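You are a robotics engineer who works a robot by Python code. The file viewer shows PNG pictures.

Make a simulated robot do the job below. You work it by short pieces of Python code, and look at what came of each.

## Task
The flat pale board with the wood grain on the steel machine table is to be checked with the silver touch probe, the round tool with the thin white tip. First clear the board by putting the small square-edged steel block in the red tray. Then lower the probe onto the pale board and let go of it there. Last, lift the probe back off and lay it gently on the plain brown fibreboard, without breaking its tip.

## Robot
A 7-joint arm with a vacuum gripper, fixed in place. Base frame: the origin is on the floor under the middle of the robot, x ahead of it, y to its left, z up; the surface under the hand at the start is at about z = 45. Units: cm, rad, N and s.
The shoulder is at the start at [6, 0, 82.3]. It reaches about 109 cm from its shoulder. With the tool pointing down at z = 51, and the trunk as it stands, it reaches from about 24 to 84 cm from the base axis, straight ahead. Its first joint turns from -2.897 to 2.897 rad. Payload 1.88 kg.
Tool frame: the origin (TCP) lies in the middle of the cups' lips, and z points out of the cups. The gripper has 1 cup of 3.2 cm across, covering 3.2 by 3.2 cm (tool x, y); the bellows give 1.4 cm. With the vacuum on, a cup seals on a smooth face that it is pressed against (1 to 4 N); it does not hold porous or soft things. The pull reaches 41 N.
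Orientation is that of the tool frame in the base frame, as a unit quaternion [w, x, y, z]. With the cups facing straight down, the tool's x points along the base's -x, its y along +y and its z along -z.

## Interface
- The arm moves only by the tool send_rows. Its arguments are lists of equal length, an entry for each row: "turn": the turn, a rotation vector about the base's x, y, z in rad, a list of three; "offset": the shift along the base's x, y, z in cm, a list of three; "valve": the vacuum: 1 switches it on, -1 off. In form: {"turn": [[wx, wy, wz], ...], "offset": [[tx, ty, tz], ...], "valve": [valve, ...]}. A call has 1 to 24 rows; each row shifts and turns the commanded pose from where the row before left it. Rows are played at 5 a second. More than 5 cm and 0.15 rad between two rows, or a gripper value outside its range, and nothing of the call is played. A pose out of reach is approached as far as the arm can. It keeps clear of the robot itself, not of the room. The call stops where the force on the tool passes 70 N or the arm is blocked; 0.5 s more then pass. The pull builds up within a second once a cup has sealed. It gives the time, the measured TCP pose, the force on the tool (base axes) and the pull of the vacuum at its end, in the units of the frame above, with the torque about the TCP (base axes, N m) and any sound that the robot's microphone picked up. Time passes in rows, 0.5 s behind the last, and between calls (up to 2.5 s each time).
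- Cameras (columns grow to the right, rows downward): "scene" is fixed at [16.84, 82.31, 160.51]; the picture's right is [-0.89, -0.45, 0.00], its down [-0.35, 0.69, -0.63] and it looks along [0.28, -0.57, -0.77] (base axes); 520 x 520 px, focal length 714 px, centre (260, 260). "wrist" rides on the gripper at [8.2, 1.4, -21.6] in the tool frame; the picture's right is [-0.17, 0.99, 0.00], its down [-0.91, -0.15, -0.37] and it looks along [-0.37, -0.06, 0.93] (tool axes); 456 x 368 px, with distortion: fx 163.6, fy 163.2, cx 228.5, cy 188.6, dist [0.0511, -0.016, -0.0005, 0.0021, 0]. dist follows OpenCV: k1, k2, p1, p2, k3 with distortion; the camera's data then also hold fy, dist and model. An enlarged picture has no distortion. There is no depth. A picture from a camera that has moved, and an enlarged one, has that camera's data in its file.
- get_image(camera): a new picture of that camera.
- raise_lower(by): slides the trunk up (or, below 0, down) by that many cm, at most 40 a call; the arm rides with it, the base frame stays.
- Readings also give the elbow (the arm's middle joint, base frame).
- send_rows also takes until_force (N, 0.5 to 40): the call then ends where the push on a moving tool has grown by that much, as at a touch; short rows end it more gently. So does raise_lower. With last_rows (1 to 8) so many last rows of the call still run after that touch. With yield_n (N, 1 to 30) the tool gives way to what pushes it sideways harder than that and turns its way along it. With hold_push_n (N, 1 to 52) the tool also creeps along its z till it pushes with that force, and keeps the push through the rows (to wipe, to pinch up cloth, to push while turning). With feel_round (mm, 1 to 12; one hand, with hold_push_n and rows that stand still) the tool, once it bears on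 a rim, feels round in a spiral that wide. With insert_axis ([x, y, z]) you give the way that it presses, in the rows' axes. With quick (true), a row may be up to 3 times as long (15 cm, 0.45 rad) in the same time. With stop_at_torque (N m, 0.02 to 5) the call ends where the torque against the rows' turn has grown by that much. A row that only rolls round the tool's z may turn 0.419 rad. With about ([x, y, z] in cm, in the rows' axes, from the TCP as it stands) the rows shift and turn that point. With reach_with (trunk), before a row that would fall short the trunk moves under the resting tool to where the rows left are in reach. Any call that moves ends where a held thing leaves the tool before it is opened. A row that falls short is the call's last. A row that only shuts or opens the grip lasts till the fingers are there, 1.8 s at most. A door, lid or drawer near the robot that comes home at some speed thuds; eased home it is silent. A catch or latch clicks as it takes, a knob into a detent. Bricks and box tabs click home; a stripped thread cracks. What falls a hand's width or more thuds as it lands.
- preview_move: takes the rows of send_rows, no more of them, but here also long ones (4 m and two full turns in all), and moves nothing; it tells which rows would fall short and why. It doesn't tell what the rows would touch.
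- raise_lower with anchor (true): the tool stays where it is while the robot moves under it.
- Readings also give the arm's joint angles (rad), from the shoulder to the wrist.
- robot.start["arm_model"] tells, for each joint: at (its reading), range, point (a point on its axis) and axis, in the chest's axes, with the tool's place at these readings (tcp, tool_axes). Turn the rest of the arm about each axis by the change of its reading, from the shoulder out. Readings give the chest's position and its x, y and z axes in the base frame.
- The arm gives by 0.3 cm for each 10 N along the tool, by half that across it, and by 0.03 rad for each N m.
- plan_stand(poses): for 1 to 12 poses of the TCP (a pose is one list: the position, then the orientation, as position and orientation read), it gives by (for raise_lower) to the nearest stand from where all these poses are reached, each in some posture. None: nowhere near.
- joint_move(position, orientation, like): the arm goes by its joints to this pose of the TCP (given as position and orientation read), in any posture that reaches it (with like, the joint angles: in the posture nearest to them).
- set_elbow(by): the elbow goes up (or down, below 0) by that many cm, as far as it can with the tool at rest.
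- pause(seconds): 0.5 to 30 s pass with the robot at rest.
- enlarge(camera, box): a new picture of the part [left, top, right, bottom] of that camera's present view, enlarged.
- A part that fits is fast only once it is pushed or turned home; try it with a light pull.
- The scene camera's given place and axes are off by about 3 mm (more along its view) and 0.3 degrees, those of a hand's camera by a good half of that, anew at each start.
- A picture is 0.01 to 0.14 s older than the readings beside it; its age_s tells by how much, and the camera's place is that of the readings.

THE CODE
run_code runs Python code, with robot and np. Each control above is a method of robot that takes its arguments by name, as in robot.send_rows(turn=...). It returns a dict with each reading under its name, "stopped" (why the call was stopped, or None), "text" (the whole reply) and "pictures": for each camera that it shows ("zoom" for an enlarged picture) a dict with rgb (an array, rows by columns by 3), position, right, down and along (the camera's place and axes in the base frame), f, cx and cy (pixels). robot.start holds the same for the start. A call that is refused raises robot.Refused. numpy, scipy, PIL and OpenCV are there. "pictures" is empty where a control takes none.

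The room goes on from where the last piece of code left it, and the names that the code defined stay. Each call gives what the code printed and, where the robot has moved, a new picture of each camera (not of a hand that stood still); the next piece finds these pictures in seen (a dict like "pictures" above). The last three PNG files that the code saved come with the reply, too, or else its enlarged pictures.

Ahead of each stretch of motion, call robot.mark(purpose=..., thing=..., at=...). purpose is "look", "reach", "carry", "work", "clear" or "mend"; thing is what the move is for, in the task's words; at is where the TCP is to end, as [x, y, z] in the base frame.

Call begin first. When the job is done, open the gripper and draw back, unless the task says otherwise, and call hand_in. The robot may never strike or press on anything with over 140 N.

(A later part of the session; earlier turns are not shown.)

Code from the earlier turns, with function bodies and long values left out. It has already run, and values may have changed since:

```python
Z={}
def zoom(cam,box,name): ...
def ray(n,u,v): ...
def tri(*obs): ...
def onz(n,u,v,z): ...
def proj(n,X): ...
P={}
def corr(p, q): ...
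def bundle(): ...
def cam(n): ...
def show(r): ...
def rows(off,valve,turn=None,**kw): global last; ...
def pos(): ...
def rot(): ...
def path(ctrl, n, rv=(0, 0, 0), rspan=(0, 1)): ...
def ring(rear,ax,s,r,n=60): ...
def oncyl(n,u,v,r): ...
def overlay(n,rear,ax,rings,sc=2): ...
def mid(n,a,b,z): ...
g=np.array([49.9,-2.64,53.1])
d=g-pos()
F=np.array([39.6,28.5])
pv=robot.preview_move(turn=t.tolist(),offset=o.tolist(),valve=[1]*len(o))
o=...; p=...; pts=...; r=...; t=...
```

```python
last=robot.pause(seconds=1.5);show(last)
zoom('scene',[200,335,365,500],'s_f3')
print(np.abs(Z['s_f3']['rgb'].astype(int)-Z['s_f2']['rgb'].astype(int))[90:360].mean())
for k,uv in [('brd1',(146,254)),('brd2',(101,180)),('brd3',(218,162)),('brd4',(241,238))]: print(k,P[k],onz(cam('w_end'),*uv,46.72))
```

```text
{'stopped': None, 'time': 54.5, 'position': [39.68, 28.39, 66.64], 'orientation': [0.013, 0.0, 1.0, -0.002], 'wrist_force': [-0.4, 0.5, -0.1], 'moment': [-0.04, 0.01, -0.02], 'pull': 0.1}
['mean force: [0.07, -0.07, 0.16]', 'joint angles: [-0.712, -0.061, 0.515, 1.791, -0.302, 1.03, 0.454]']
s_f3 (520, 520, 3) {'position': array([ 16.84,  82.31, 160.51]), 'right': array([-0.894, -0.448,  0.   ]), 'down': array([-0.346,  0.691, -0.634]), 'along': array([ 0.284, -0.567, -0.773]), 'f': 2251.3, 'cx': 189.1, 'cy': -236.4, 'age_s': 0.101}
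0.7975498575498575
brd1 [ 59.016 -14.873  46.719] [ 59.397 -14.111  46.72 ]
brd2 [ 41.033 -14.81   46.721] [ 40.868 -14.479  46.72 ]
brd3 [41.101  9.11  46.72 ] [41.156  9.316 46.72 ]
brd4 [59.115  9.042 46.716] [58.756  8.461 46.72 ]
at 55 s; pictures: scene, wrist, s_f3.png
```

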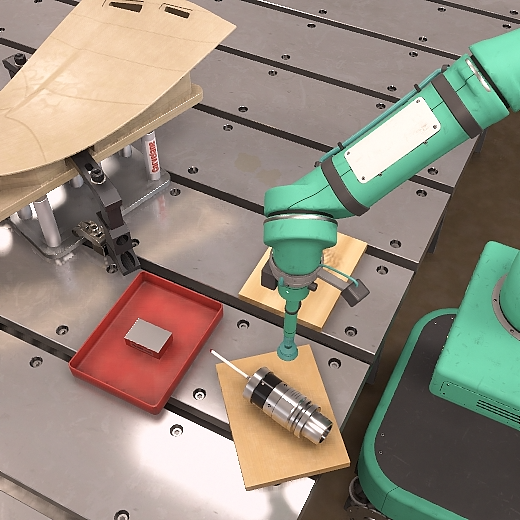

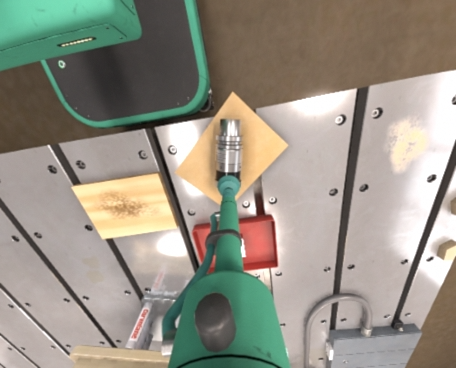

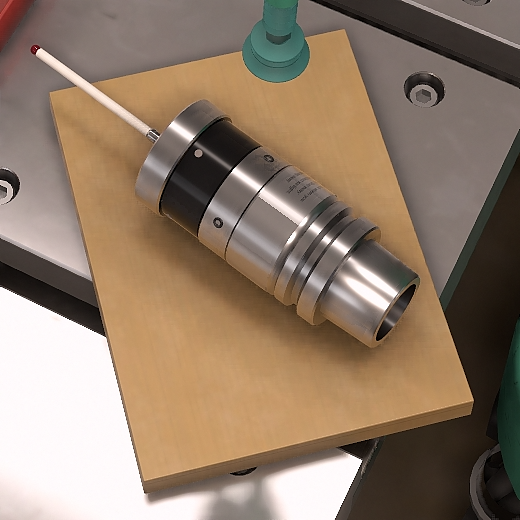

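Request:
hand_in()

```text
Handed in.
```

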